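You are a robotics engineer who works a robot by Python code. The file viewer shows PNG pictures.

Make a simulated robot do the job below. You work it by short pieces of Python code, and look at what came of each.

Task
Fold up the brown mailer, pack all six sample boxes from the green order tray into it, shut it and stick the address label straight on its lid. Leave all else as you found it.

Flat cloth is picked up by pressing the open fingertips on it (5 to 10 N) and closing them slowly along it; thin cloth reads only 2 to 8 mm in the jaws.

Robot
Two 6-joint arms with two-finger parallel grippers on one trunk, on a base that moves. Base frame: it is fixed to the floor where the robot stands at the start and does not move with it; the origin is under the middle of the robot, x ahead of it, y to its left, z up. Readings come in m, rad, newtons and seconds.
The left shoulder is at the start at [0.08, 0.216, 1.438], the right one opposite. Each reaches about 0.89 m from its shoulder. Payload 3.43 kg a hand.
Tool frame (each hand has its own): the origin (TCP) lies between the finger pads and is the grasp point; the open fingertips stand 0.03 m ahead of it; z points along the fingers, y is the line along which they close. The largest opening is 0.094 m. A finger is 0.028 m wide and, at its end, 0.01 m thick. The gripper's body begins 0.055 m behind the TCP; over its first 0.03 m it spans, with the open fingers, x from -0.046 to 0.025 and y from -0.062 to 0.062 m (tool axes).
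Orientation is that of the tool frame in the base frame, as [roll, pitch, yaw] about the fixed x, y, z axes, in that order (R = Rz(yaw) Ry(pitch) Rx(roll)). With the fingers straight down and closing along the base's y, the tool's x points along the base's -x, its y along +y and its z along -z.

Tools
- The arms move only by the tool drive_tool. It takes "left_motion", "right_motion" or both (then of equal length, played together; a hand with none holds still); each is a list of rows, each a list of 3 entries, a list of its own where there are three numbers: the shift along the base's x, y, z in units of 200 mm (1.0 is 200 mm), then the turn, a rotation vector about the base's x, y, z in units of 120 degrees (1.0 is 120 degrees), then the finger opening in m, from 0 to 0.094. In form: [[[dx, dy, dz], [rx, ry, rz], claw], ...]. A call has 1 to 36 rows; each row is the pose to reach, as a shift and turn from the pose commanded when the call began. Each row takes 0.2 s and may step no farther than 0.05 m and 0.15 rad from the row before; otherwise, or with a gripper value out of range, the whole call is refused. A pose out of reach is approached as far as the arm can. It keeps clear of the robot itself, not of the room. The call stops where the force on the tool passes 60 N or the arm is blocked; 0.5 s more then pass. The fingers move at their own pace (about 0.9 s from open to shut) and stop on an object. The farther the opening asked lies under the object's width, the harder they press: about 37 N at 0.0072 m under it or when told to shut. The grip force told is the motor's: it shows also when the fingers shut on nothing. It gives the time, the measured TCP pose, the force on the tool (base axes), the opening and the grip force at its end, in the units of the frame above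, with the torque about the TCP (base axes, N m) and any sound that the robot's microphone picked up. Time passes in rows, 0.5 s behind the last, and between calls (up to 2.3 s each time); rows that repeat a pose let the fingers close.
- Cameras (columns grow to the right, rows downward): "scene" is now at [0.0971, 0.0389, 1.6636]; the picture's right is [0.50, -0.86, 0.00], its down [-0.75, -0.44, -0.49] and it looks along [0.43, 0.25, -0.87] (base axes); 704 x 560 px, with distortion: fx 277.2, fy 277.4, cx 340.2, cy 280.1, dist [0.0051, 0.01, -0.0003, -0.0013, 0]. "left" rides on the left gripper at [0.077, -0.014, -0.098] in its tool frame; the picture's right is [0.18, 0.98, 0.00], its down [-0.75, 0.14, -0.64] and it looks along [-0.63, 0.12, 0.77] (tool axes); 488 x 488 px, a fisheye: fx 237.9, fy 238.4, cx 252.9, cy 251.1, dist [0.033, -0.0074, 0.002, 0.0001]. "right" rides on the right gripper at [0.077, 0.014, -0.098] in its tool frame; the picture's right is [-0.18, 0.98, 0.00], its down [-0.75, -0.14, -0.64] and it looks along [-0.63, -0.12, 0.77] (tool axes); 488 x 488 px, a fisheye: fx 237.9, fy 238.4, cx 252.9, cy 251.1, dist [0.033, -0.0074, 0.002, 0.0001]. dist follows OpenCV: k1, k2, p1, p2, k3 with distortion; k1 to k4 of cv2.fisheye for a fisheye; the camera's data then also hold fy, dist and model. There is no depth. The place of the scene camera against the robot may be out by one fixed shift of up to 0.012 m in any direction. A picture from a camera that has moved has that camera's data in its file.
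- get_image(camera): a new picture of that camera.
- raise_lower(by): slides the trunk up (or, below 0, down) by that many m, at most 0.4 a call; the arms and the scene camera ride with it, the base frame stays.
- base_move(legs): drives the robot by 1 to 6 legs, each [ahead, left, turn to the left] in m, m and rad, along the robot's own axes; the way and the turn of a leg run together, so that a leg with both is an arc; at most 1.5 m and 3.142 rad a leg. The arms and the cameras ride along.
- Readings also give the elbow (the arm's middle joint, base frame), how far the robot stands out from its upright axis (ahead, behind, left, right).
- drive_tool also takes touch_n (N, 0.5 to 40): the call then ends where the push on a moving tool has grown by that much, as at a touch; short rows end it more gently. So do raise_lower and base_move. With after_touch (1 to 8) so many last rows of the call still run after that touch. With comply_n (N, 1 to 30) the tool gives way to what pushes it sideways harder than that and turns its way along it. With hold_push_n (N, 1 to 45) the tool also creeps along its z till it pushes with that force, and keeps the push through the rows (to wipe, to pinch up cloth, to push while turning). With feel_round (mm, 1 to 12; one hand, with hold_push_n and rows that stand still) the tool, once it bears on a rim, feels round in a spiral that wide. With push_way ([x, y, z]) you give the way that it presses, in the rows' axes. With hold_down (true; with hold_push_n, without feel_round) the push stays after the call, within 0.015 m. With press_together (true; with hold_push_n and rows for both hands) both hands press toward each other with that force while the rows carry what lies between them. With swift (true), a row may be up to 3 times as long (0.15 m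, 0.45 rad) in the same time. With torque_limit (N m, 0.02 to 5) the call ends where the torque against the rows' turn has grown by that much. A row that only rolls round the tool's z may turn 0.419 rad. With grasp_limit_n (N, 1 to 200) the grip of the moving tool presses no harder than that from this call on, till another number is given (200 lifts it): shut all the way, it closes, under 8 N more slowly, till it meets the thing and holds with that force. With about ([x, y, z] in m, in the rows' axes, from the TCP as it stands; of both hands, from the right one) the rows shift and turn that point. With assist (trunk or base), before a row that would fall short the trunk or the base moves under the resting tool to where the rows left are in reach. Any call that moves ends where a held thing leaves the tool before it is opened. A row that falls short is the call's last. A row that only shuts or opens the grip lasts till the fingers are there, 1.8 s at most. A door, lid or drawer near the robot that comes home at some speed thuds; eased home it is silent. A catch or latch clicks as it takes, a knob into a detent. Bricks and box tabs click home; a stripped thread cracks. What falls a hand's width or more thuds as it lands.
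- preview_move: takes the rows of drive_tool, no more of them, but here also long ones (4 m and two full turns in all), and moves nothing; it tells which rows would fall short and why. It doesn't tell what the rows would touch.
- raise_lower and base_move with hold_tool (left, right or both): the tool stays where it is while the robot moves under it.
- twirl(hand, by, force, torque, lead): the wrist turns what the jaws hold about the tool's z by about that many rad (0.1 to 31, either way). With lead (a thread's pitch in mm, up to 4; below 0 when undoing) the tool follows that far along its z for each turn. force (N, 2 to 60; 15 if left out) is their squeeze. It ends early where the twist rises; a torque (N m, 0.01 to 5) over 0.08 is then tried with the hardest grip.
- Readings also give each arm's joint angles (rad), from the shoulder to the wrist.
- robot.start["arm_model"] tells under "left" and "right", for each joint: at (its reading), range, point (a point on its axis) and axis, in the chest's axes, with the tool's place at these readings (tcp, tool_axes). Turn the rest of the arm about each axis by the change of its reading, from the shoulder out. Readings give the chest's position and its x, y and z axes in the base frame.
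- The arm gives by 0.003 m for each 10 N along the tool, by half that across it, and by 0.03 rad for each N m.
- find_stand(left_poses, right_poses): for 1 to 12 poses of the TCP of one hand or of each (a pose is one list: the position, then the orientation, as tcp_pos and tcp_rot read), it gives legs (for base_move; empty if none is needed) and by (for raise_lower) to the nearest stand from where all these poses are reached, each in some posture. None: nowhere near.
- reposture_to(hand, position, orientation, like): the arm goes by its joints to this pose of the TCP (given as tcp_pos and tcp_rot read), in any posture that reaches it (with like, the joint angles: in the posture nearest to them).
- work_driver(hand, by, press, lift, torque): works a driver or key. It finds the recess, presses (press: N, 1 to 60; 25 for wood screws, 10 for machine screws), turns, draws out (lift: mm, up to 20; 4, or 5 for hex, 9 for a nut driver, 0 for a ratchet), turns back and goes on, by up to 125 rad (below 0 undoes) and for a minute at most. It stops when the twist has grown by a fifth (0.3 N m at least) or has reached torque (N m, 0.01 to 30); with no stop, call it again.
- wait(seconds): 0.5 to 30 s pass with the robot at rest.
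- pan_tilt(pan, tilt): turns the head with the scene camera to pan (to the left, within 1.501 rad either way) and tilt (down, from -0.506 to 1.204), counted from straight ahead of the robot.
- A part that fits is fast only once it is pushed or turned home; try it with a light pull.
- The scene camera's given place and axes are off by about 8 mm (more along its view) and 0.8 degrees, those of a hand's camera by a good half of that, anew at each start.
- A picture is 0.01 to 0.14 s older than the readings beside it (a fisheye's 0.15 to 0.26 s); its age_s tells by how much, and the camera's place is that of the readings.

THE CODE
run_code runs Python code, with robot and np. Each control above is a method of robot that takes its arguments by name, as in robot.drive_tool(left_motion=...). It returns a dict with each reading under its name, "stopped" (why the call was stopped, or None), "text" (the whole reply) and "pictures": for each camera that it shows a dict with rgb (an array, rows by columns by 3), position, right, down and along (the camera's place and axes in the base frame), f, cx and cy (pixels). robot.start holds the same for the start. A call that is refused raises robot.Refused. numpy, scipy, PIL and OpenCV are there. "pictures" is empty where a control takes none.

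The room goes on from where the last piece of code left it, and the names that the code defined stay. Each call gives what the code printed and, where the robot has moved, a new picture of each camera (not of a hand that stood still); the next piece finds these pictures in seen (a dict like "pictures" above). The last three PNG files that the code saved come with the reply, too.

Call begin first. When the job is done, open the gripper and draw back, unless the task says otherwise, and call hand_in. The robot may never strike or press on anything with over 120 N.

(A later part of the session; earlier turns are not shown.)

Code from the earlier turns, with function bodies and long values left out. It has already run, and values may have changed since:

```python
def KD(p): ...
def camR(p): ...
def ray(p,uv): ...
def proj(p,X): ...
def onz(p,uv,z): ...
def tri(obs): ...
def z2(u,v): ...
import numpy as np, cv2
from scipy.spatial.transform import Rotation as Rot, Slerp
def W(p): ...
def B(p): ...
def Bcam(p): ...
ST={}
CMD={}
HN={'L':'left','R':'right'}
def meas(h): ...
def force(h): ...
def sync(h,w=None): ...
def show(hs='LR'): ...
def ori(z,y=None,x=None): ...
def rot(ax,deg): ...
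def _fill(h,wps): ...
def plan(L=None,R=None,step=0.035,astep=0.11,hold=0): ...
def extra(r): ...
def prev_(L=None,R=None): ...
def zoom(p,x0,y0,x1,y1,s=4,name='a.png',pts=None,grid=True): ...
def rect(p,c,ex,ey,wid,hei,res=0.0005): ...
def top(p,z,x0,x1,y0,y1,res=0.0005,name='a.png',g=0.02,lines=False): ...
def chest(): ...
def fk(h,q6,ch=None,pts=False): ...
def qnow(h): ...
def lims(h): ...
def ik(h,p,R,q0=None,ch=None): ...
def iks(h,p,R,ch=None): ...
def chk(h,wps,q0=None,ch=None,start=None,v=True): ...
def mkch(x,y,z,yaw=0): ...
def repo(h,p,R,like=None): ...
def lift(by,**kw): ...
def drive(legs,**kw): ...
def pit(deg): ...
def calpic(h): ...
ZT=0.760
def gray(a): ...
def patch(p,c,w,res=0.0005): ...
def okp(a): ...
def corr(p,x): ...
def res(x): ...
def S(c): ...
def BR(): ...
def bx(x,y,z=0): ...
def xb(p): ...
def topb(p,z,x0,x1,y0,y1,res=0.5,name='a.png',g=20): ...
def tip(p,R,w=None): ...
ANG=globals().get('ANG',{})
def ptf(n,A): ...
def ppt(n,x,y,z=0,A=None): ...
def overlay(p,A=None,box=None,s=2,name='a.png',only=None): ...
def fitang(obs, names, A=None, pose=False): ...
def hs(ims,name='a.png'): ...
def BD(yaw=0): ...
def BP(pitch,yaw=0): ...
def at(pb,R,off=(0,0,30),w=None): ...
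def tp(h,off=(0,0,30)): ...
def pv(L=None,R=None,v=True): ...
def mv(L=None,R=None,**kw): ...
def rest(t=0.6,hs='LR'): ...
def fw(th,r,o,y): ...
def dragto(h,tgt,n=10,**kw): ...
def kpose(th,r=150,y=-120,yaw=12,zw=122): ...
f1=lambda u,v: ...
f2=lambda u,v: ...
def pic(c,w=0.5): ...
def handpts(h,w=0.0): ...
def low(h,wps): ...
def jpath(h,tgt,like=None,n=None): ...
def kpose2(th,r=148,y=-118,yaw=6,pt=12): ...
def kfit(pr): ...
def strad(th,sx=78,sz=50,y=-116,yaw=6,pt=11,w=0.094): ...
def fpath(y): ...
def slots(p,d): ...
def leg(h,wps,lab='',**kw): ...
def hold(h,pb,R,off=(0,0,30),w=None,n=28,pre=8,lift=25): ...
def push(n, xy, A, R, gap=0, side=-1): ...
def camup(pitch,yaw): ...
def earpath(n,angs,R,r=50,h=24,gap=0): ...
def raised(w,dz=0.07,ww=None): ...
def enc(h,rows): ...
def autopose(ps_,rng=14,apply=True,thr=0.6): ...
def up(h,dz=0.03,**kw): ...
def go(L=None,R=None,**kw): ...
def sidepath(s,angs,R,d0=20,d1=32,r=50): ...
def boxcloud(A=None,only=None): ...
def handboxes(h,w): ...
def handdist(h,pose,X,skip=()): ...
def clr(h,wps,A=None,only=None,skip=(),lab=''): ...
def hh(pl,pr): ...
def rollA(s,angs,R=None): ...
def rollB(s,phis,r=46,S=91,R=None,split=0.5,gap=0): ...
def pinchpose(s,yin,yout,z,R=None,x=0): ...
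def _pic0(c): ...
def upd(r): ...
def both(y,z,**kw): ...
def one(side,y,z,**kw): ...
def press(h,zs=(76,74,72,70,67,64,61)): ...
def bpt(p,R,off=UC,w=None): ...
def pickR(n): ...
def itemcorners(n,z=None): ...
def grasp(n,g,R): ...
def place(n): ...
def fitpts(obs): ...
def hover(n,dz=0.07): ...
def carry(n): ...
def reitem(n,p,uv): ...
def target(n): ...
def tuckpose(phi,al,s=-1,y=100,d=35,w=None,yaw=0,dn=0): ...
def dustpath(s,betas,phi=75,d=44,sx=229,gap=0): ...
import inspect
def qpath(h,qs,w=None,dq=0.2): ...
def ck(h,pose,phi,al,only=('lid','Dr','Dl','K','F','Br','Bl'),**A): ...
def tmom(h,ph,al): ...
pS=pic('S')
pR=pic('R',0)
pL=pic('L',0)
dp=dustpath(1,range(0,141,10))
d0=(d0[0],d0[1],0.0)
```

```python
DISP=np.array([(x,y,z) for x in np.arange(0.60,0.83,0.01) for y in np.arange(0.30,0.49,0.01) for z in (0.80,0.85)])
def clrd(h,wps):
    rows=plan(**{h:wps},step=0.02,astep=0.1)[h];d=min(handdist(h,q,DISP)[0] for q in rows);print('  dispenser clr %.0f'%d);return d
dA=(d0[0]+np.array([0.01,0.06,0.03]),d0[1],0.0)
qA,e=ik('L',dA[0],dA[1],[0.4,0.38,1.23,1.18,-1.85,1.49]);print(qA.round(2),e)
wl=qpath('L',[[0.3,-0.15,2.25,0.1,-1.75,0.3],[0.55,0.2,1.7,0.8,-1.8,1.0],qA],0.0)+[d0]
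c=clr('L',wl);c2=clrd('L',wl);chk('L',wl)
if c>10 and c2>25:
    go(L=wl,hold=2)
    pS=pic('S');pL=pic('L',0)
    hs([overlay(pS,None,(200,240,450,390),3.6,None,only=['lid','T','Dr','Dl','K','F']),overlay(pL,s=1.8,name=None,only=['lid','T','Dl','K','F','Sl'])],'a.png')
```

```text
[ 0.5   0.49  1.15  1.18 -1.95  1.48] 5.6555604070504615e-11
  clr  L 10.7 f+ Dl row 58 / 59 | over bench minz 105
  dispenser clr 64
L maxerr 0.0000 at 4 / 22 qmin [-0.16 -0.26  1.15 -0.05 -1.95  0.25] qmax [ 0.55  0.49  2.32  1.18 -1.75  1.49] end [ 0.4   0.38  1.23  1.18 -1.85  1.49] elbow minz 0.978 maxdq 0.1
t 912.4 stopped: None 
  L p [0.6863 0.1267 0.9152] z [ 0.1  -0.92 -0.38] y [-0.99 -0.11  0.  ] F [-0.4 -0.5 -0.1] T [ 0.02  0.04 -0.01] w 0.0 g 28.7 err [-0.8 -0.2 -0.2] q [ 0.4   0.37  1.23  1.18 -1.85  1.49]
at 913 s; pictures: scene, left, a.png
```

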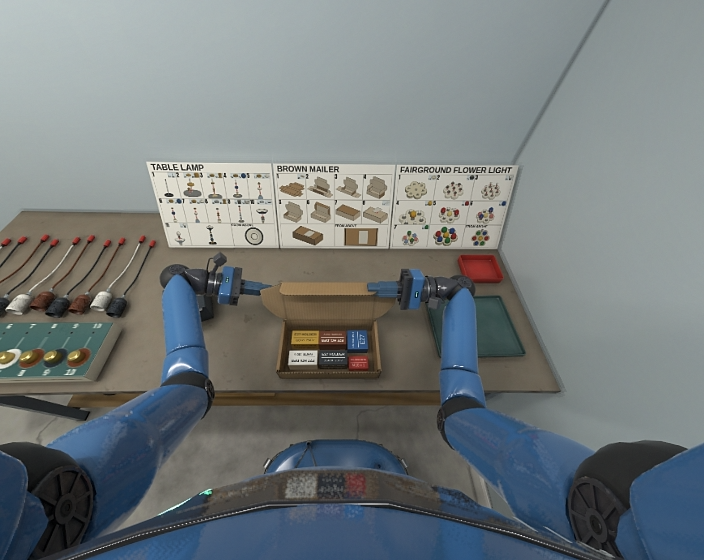

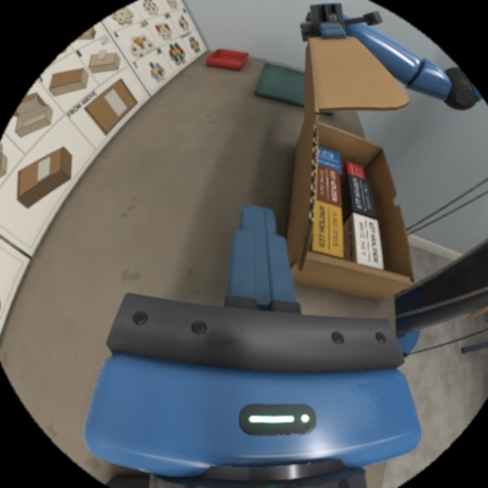

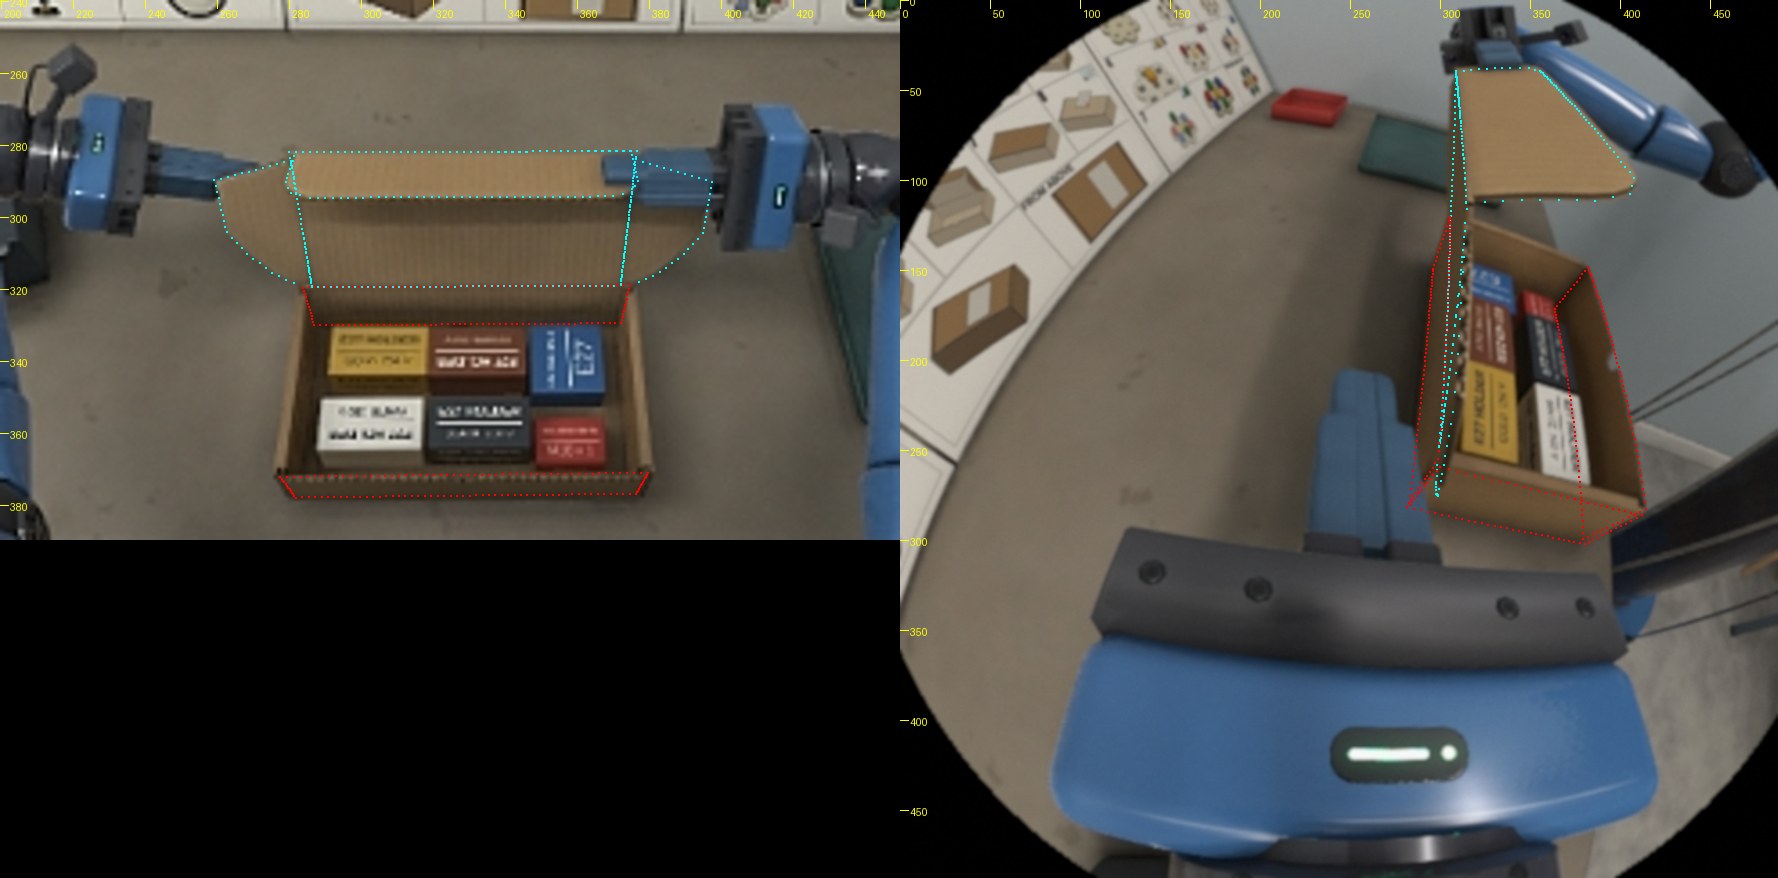

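```python
leg('R',[(CMD['R'][0]+[0,0,-0.0015],)],'press')
leg('L',dustpath(1,[0,10,20,30]),'30',step=0.006)
leg('L',dustpath(1,[40,50,60]),'60',step=0.006)
ANG.update(Dl=60)
pS=pic('S');pL=pic('L',0)
hs([overlay(pS,None,(200,240,450,390),3.6,None,only=['lid','T','Dr','Dl','K','F']),overlay(pL,s=1.8,name=None,only=['lid','T','Dl','K','F','Sl'])],'a.png')
```

```text
press F [1.7 0.6 5.7] err [-1.2 -1.   4. ] other F [ 0.1 -0.2  0.4]
30 F [ 2.8 -1.8 -1.5] err [-0.5 -0.1  0.3] other F [0.  1.7 5. ]
60 F [ 0.6  1.7 -1.8] err [ 0.   2.1 -1. ] other F [-2.2 -2.1  0.1]
at 919 s; pictures: scene, left, a.png
```

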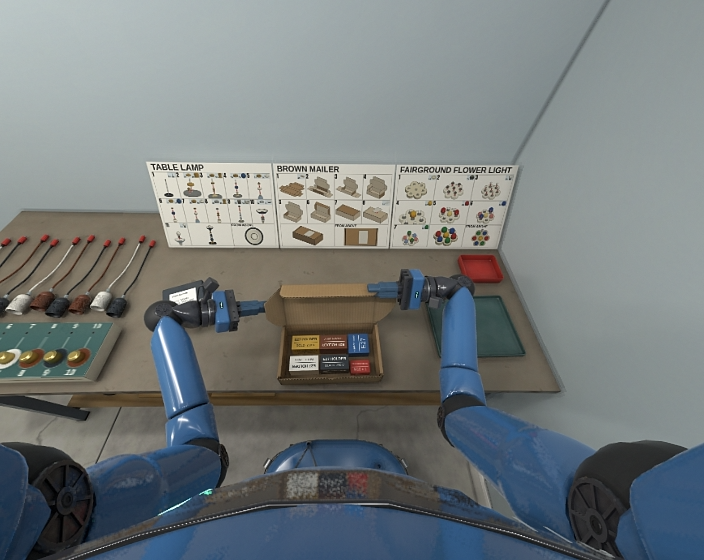

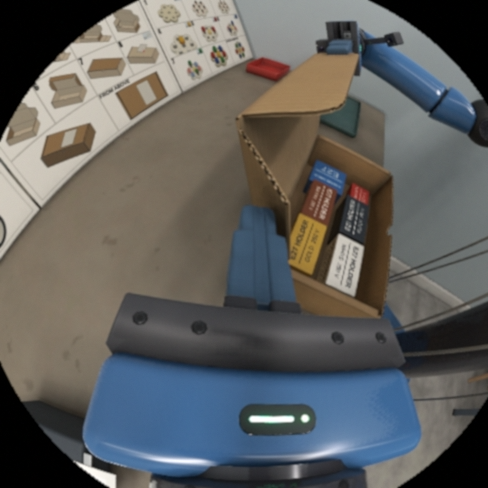

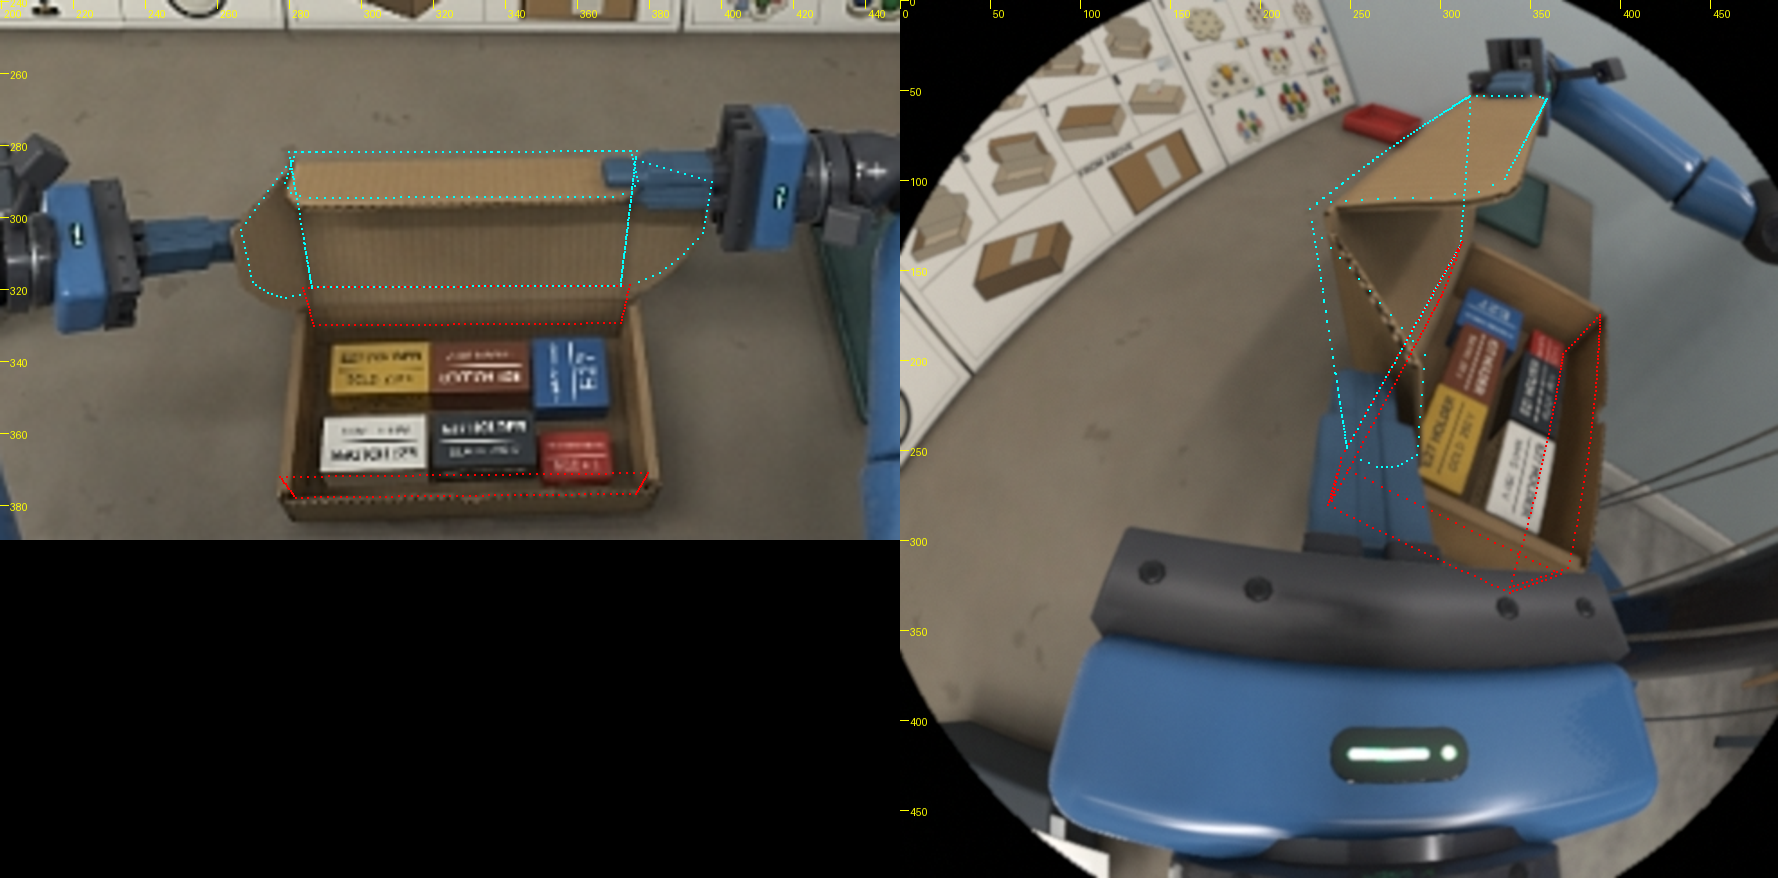

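```python
pR=pic('R',0)
hs([zoom(pS,250,270,410,395,6,None)],'a.png')
hs([zoom(pL,220,40,420,340,3.4,None),zoom(pR,0,100,300,400,3.4,None)],'b.png')
```

```text
at 919 s; pictures: a.png, b.png
```

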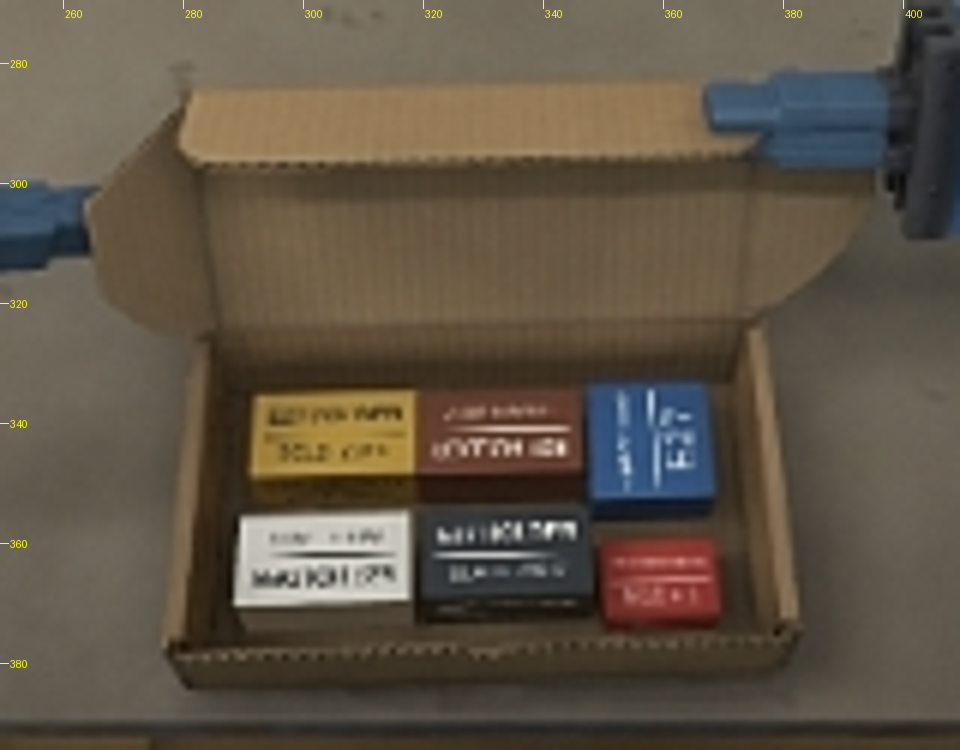

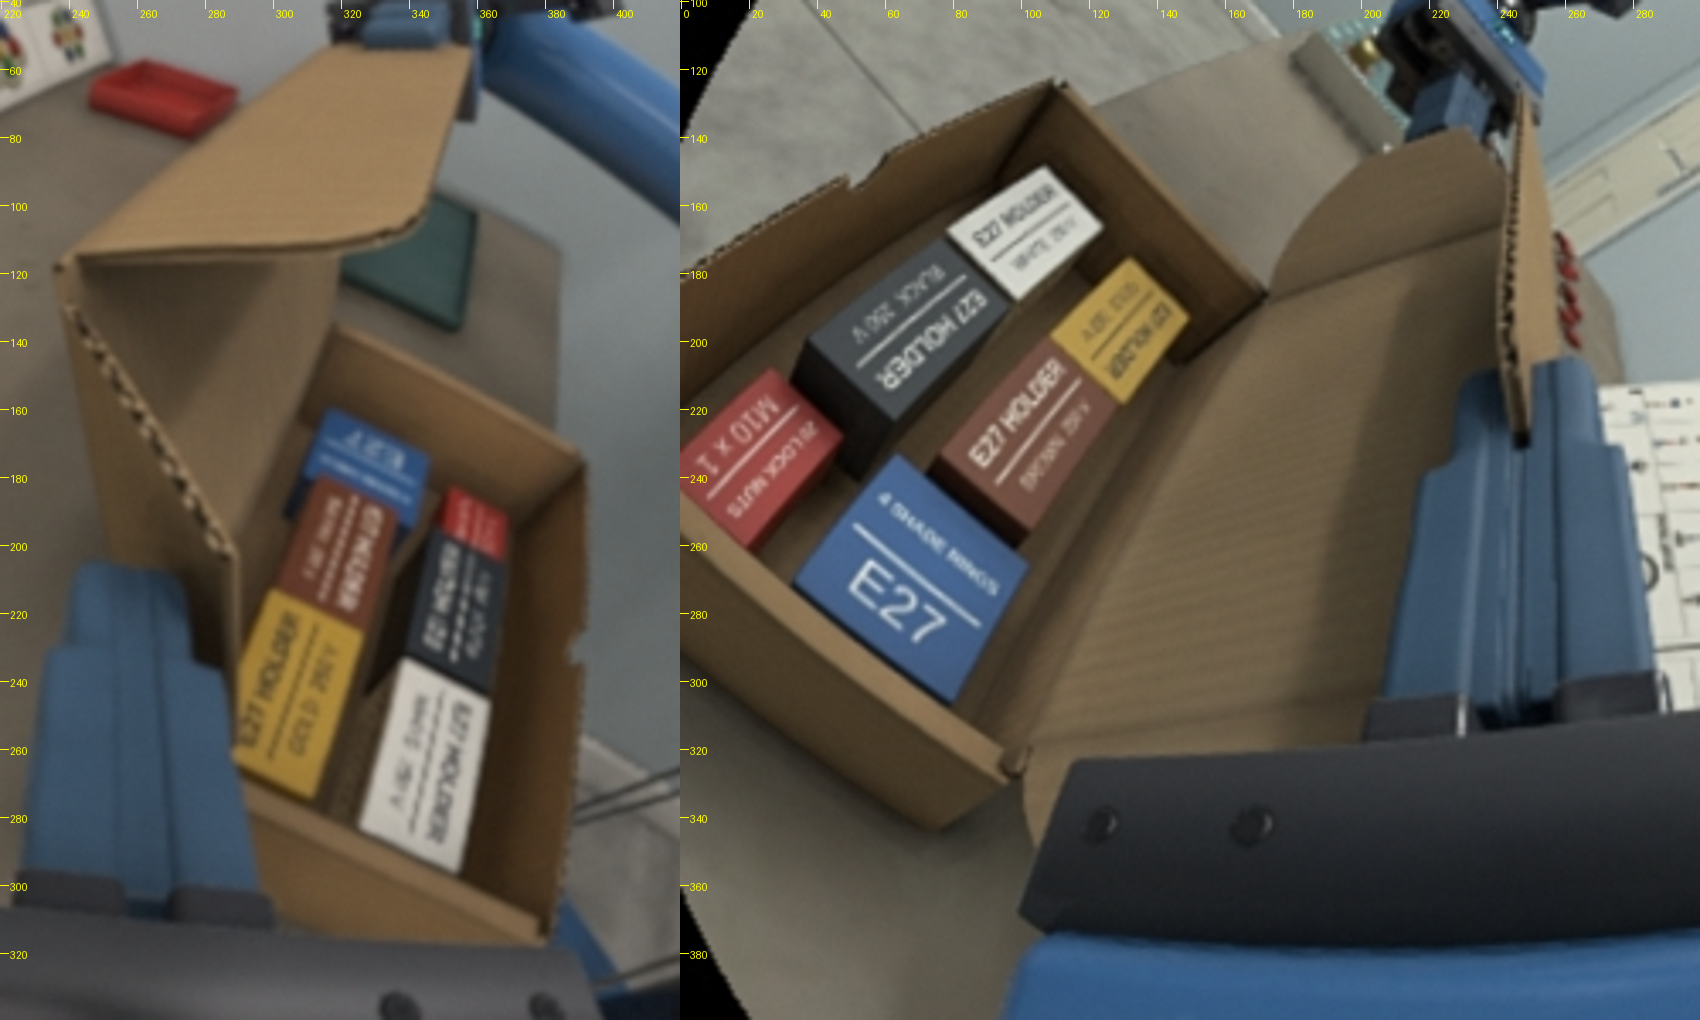

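```python
fitpts([(pS,(-75,140,70),(277.3,376.5)),(pS,(-75,-140,70),(382.8,373.5)),(pS,(73,140,70),(282.3,326)),(pS,(73,-140,70),(376.5,324)),
 (pR,(-75,140,70),(112,124)),(pR,(73,131,70),(172,186)),(pR,(73,-141,70),(96,330)),(pL,(-75,-140,70),(390,172)),(pL,(73,-140,70),(319,135))])
fitang([(pL,'lid',(286,127.5),(238,117)),(pL,'Dl',(258,187),(288,202)),(pR,'Dl',(258,187),(232,137)),(pL,'T',(348,103),(345,101)),(pL,'T',(348,-103),(358,57)),(pS,'Dl',(258,187),(263.7,303.5))],['lid','T','Dl'])
hs([overlay(pL,None,(220,40,420,340),3.2,None,only=['lid','T','Dl','K','F','Bl','Br']),overlay(pR,None,(0,100,300,400),3.2,None,only=['lid','T','Dl','K','F','Bl','Br'])],'b.png')
tq=tuckpose(ANG['K']+ANG['lid'],ANG['T'],y=98);print((meas('R')[0]-tq[0])*1000, np.degrees(Rot.from_matrix(meas('R')[1]@tq[1].T).as_rotvec()))
```

```text
BOX [ 0.5454 -0.0691  2.3455] shift [-14.2  -1.2   1.9] res [-1.2  1.2  0.1 -0.6 -1.8 -0.1 -0.5 -1.6  0.5 -0.5 -1.2  1.3  0.1  1.3  1.5  0.8  0.3  0.4]
{'lid': np.float64(-18.1), 'T': np.float64(81.6), 'Dl': np.float64(51.5)} BOX [ 0.5454 -0.0691  2.3455] res [-4.5  8.8  4.2  8.8 -2.6 -0.6 -4.1  1.9 -1.6 -2.8 -0.8  1.2]
[-3.6863 -3.4806  0.5507] [ 0.3585 -3.133  -0.6768]
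at 919 s; pictures: b.png
```

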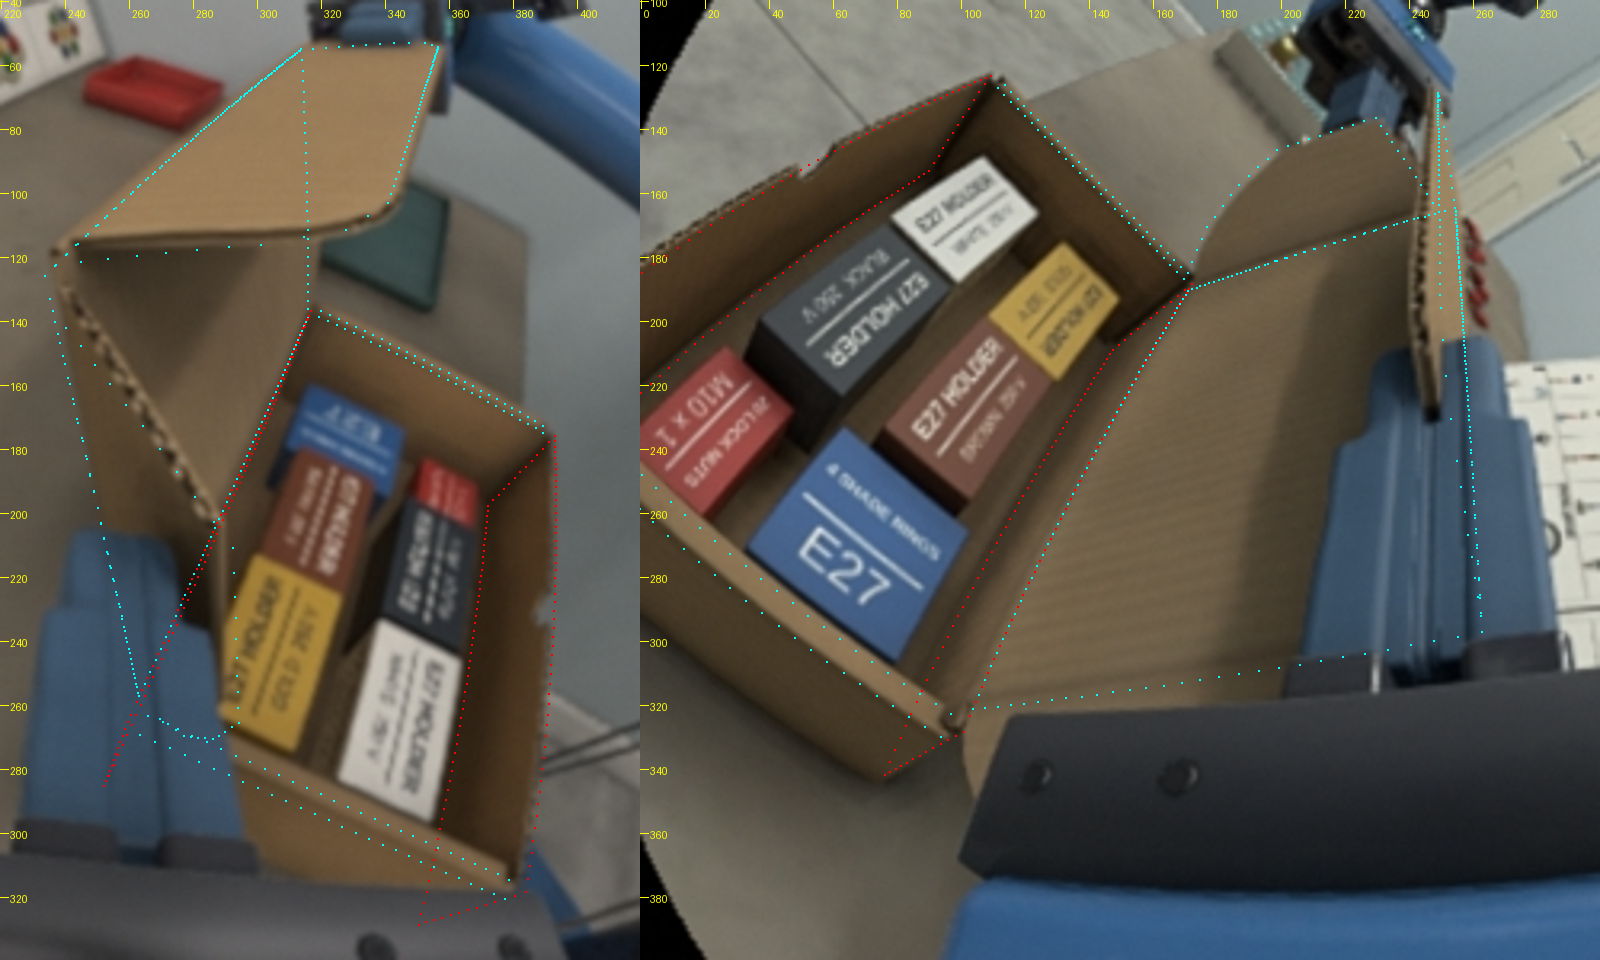

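```python
PH=70.5
leg('L',dustpath(1,[60,70,80],phi=PH),'80',step=0.006)
leg('L',dustpath(1,[90,100,110],phi=PH),'110',step=0.006)
ANG.update(Dl=110,lid=PH-ANG['K'])
pS=pic('S');pL=pic('L',0);pR=pic('R',0)
O=['lid','T','Dl','K','F','Bl','Br']
hs([overlay(pL,None,(150,20,450,340),2.8,None,only=O),overlay(pR,None,(0,80,300,400),2.8,None,only=O)],'b.png')
```

```text
80 F [ 2.1  1.6 -1.1] err [-0.2  0.7 -0.5] other F [-2.2 -1.7 -0.2]
110 F [ 1.2  1.5 -0.4] err [ 0.5  0.9 -0.7] other F [-1.3 -1.7 -1.7]
at 924 s; pictures: scene, left, b.png
```

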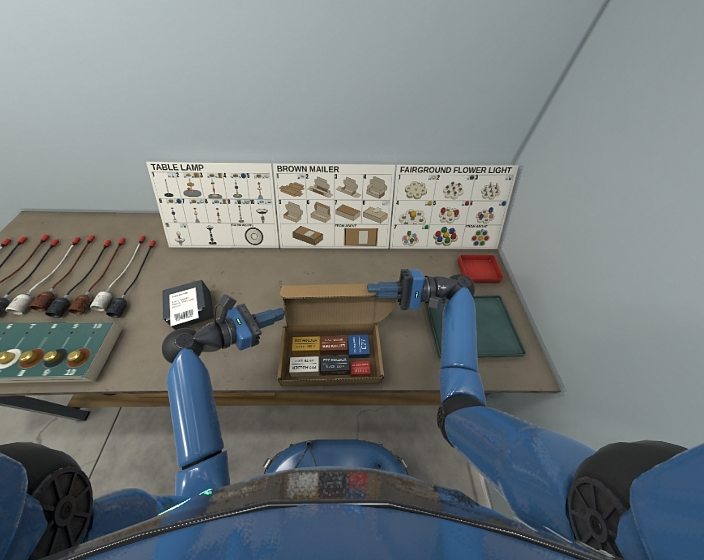

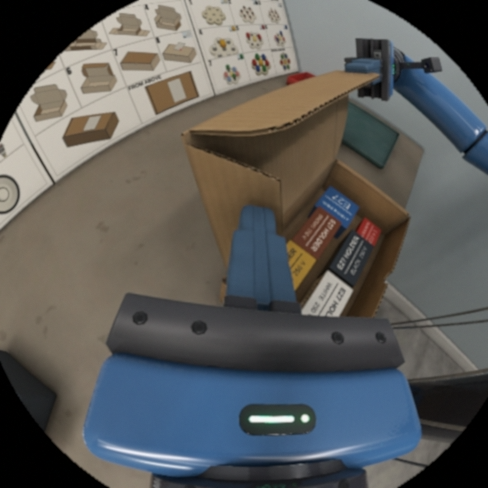

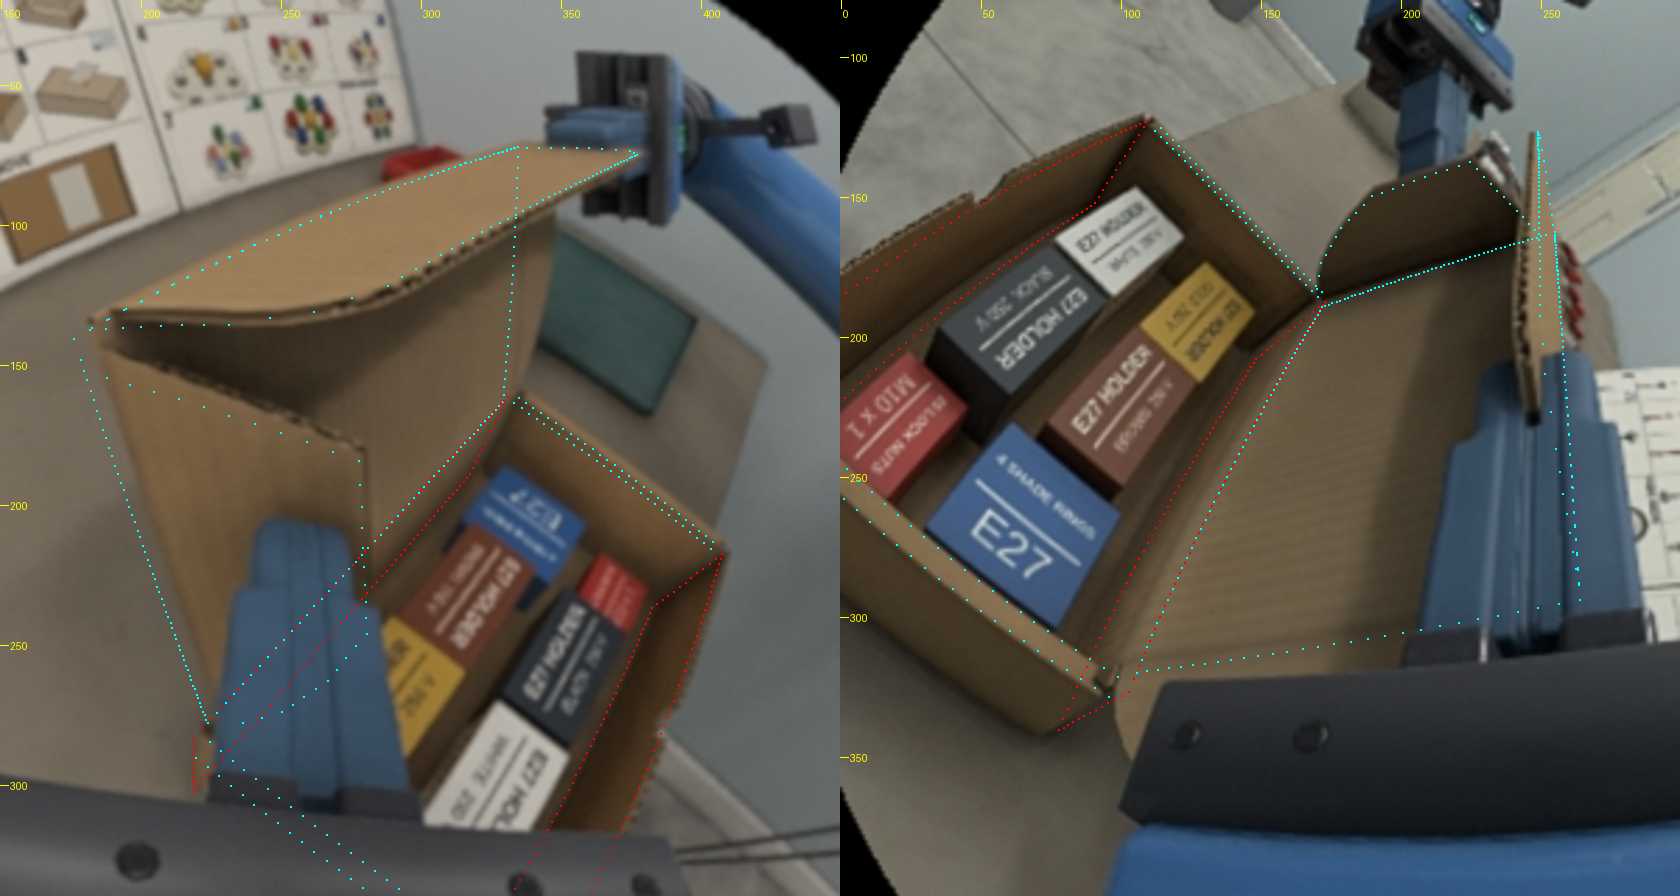

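```python
leg('L',dustpath(1,[120,130,140],phi=PH),'140',step=0.006)
ANG.update(Dl=135)
pL1=pic('L');pS1=pic('S',0)
leg('L',dustpath(1,[130,120,110,100,90,80],phi=PH),'80',step=0.008)
ANG.update(Dl=95)
pS=pic('S');pL=pic('L',0);pR=pic('R',0)
hs([overlay(pL1,dict(ANG,Dl=135),(150,20,450,340),2.8,None,only=O),overlay(pL,None,(150,20,450,340),2.8,None,only=O)],'a.png')
hs([overlay(pS1,dict(ANG,Dl=135),(250,270,410,395),5,None,only=O),overlay(pS,None,(250,270,410,395),5,None,only=O)],'b.png')
```

```text
140 F [-1.3  2.9 -1.1] err [1.6 1.4 1.8] other F [ 0.2 -3.2 -0.2]
80 F [ 1.2 -0.7 -0.4] err [-0.5  0.3  0.6] other F [-0.7 -1.1 -0.5]
at 929 s; pictures: scene, left, a.png, b.png
```

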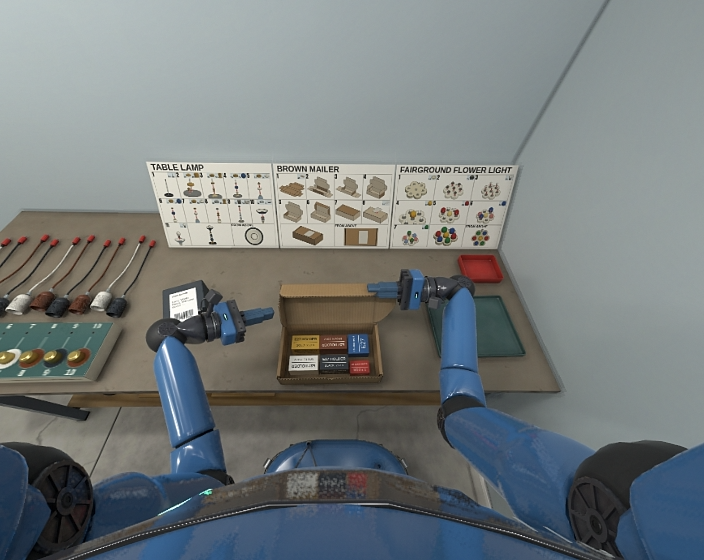

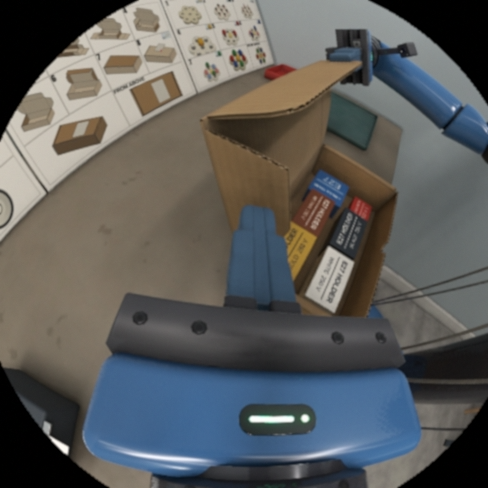

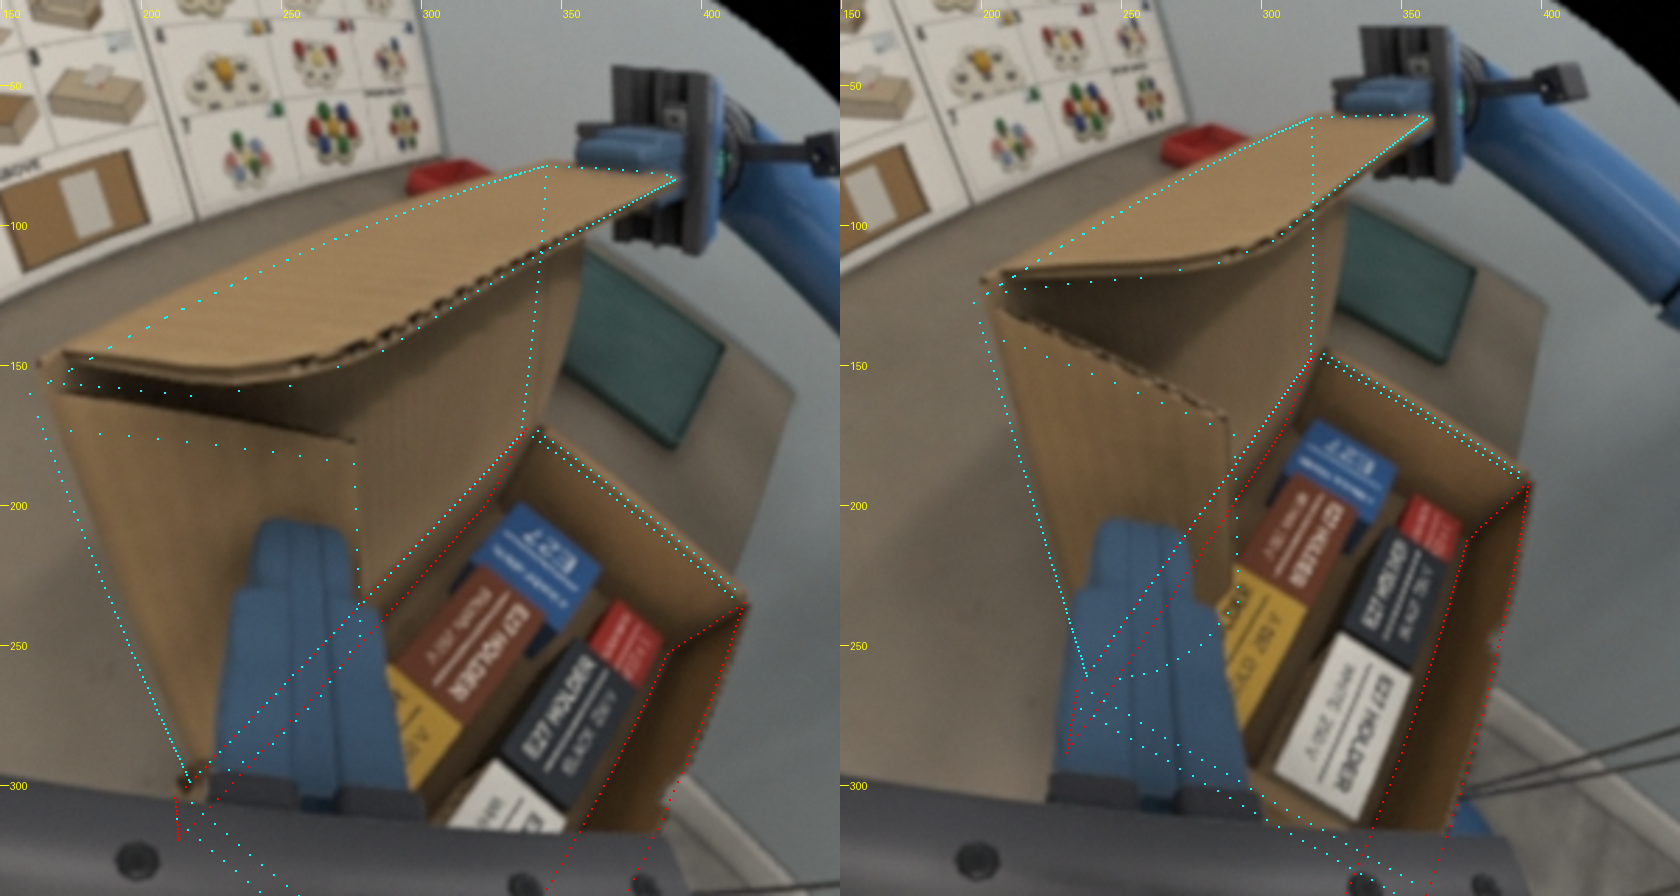

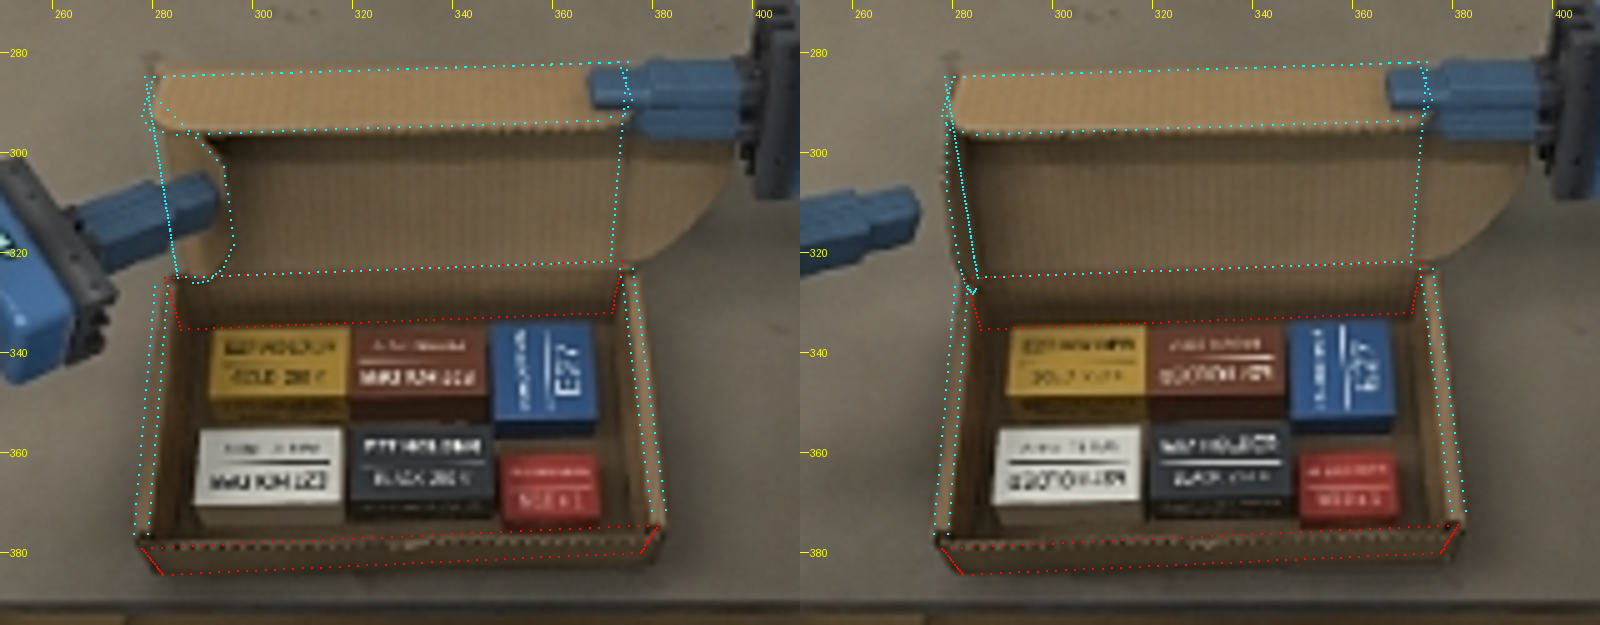

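```python
Rv=camup(22,-60)
v1=at((10,170,175),Rv,w=0.0);v2=at((-5,55,165),Rv,w=0.0)
c=clr('L',[v1,v2]);chk('L',[v1,v2])
if c>10:
    mv(L=[v1,v2],hold=2)
    pL2=pic('L');print(xb(pL2['position']))
    hs([zoom(pL2,60,0,360,300,2.8,None),overlay(pL2,None,(60,0,360,300),2.8,None,only=O)],'a.png')
```

```text
clr  L 18.6 tip+ Dl row 0 / 19 | over bench minz 152
L maxerr 0.0000 at 0 / 5 qmin [ 0.21 -0.41  1.98  1.12 -1.73  1.77] qmax [ 0.64 -0.17  2.16  1.21 -1.32  1.87] end [ 0.21 -0.41  2.16  1.12 -1.32  1.87] elbow minz 0.979 maxdq 0.17
t 931.1 stopped: None 
  L p [0.5224 0.0093 0.9359] z [ 0.5  -0.78 -0.38] y [-0.84 -0.53 -0.  ] F [-0.8 -0.1  0.8] T [ 0.02  0.01 -0.01] w 0.0 g 28.5 err [-0.9  0.2 -0.3] q [ 0.21 -0.42  2.16  1.12 -1.31  1.87]
[-35.2946 138.9186 291.9854]
at 932 s; pictures: scene, left, a.png
```

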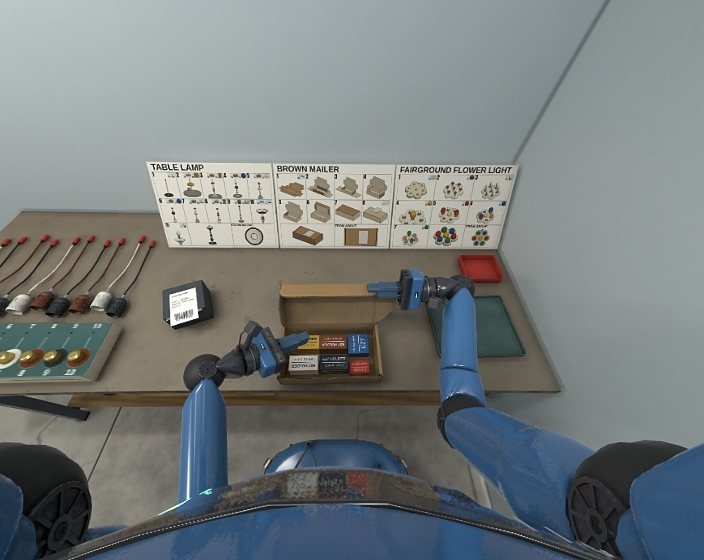

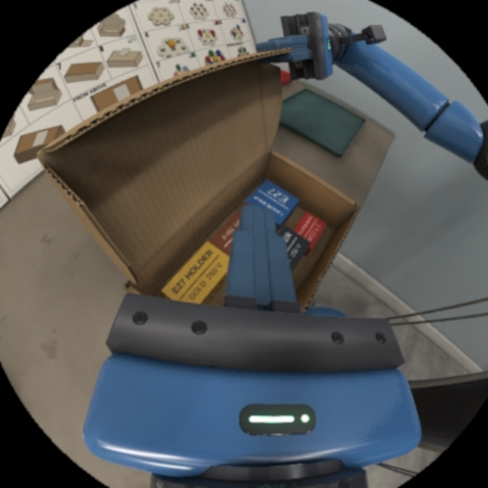

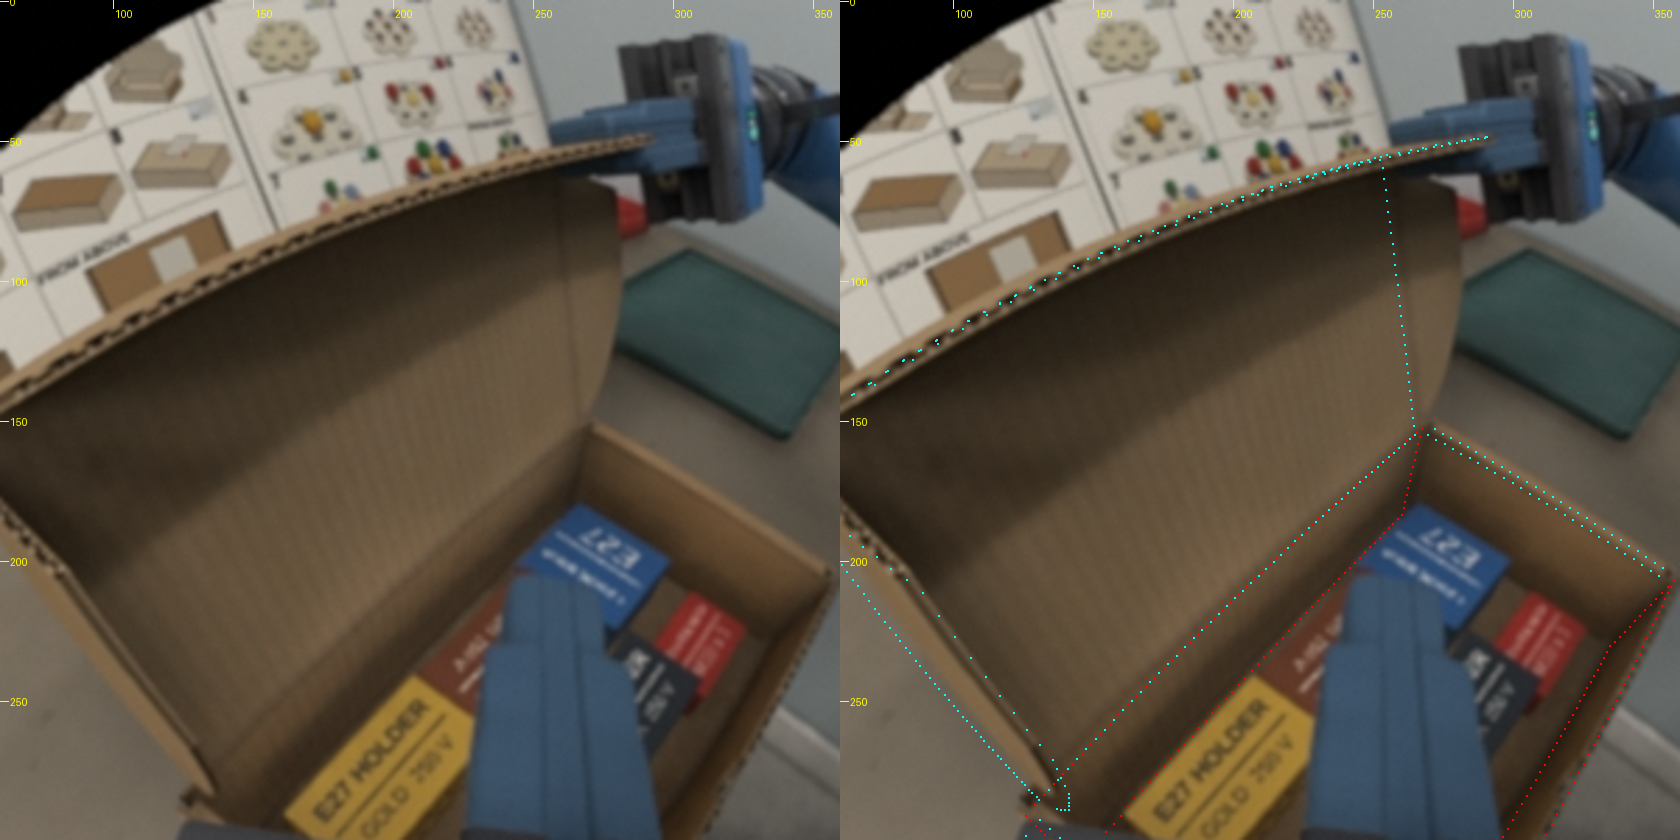

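```python
hs([zoom(pL2,20,130,160,300,6,None),zoom(pL,180,100,320,270,6,None)],'a.png');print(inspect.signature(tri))
```

```text
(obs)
at 932 s; pictures: a.png
```

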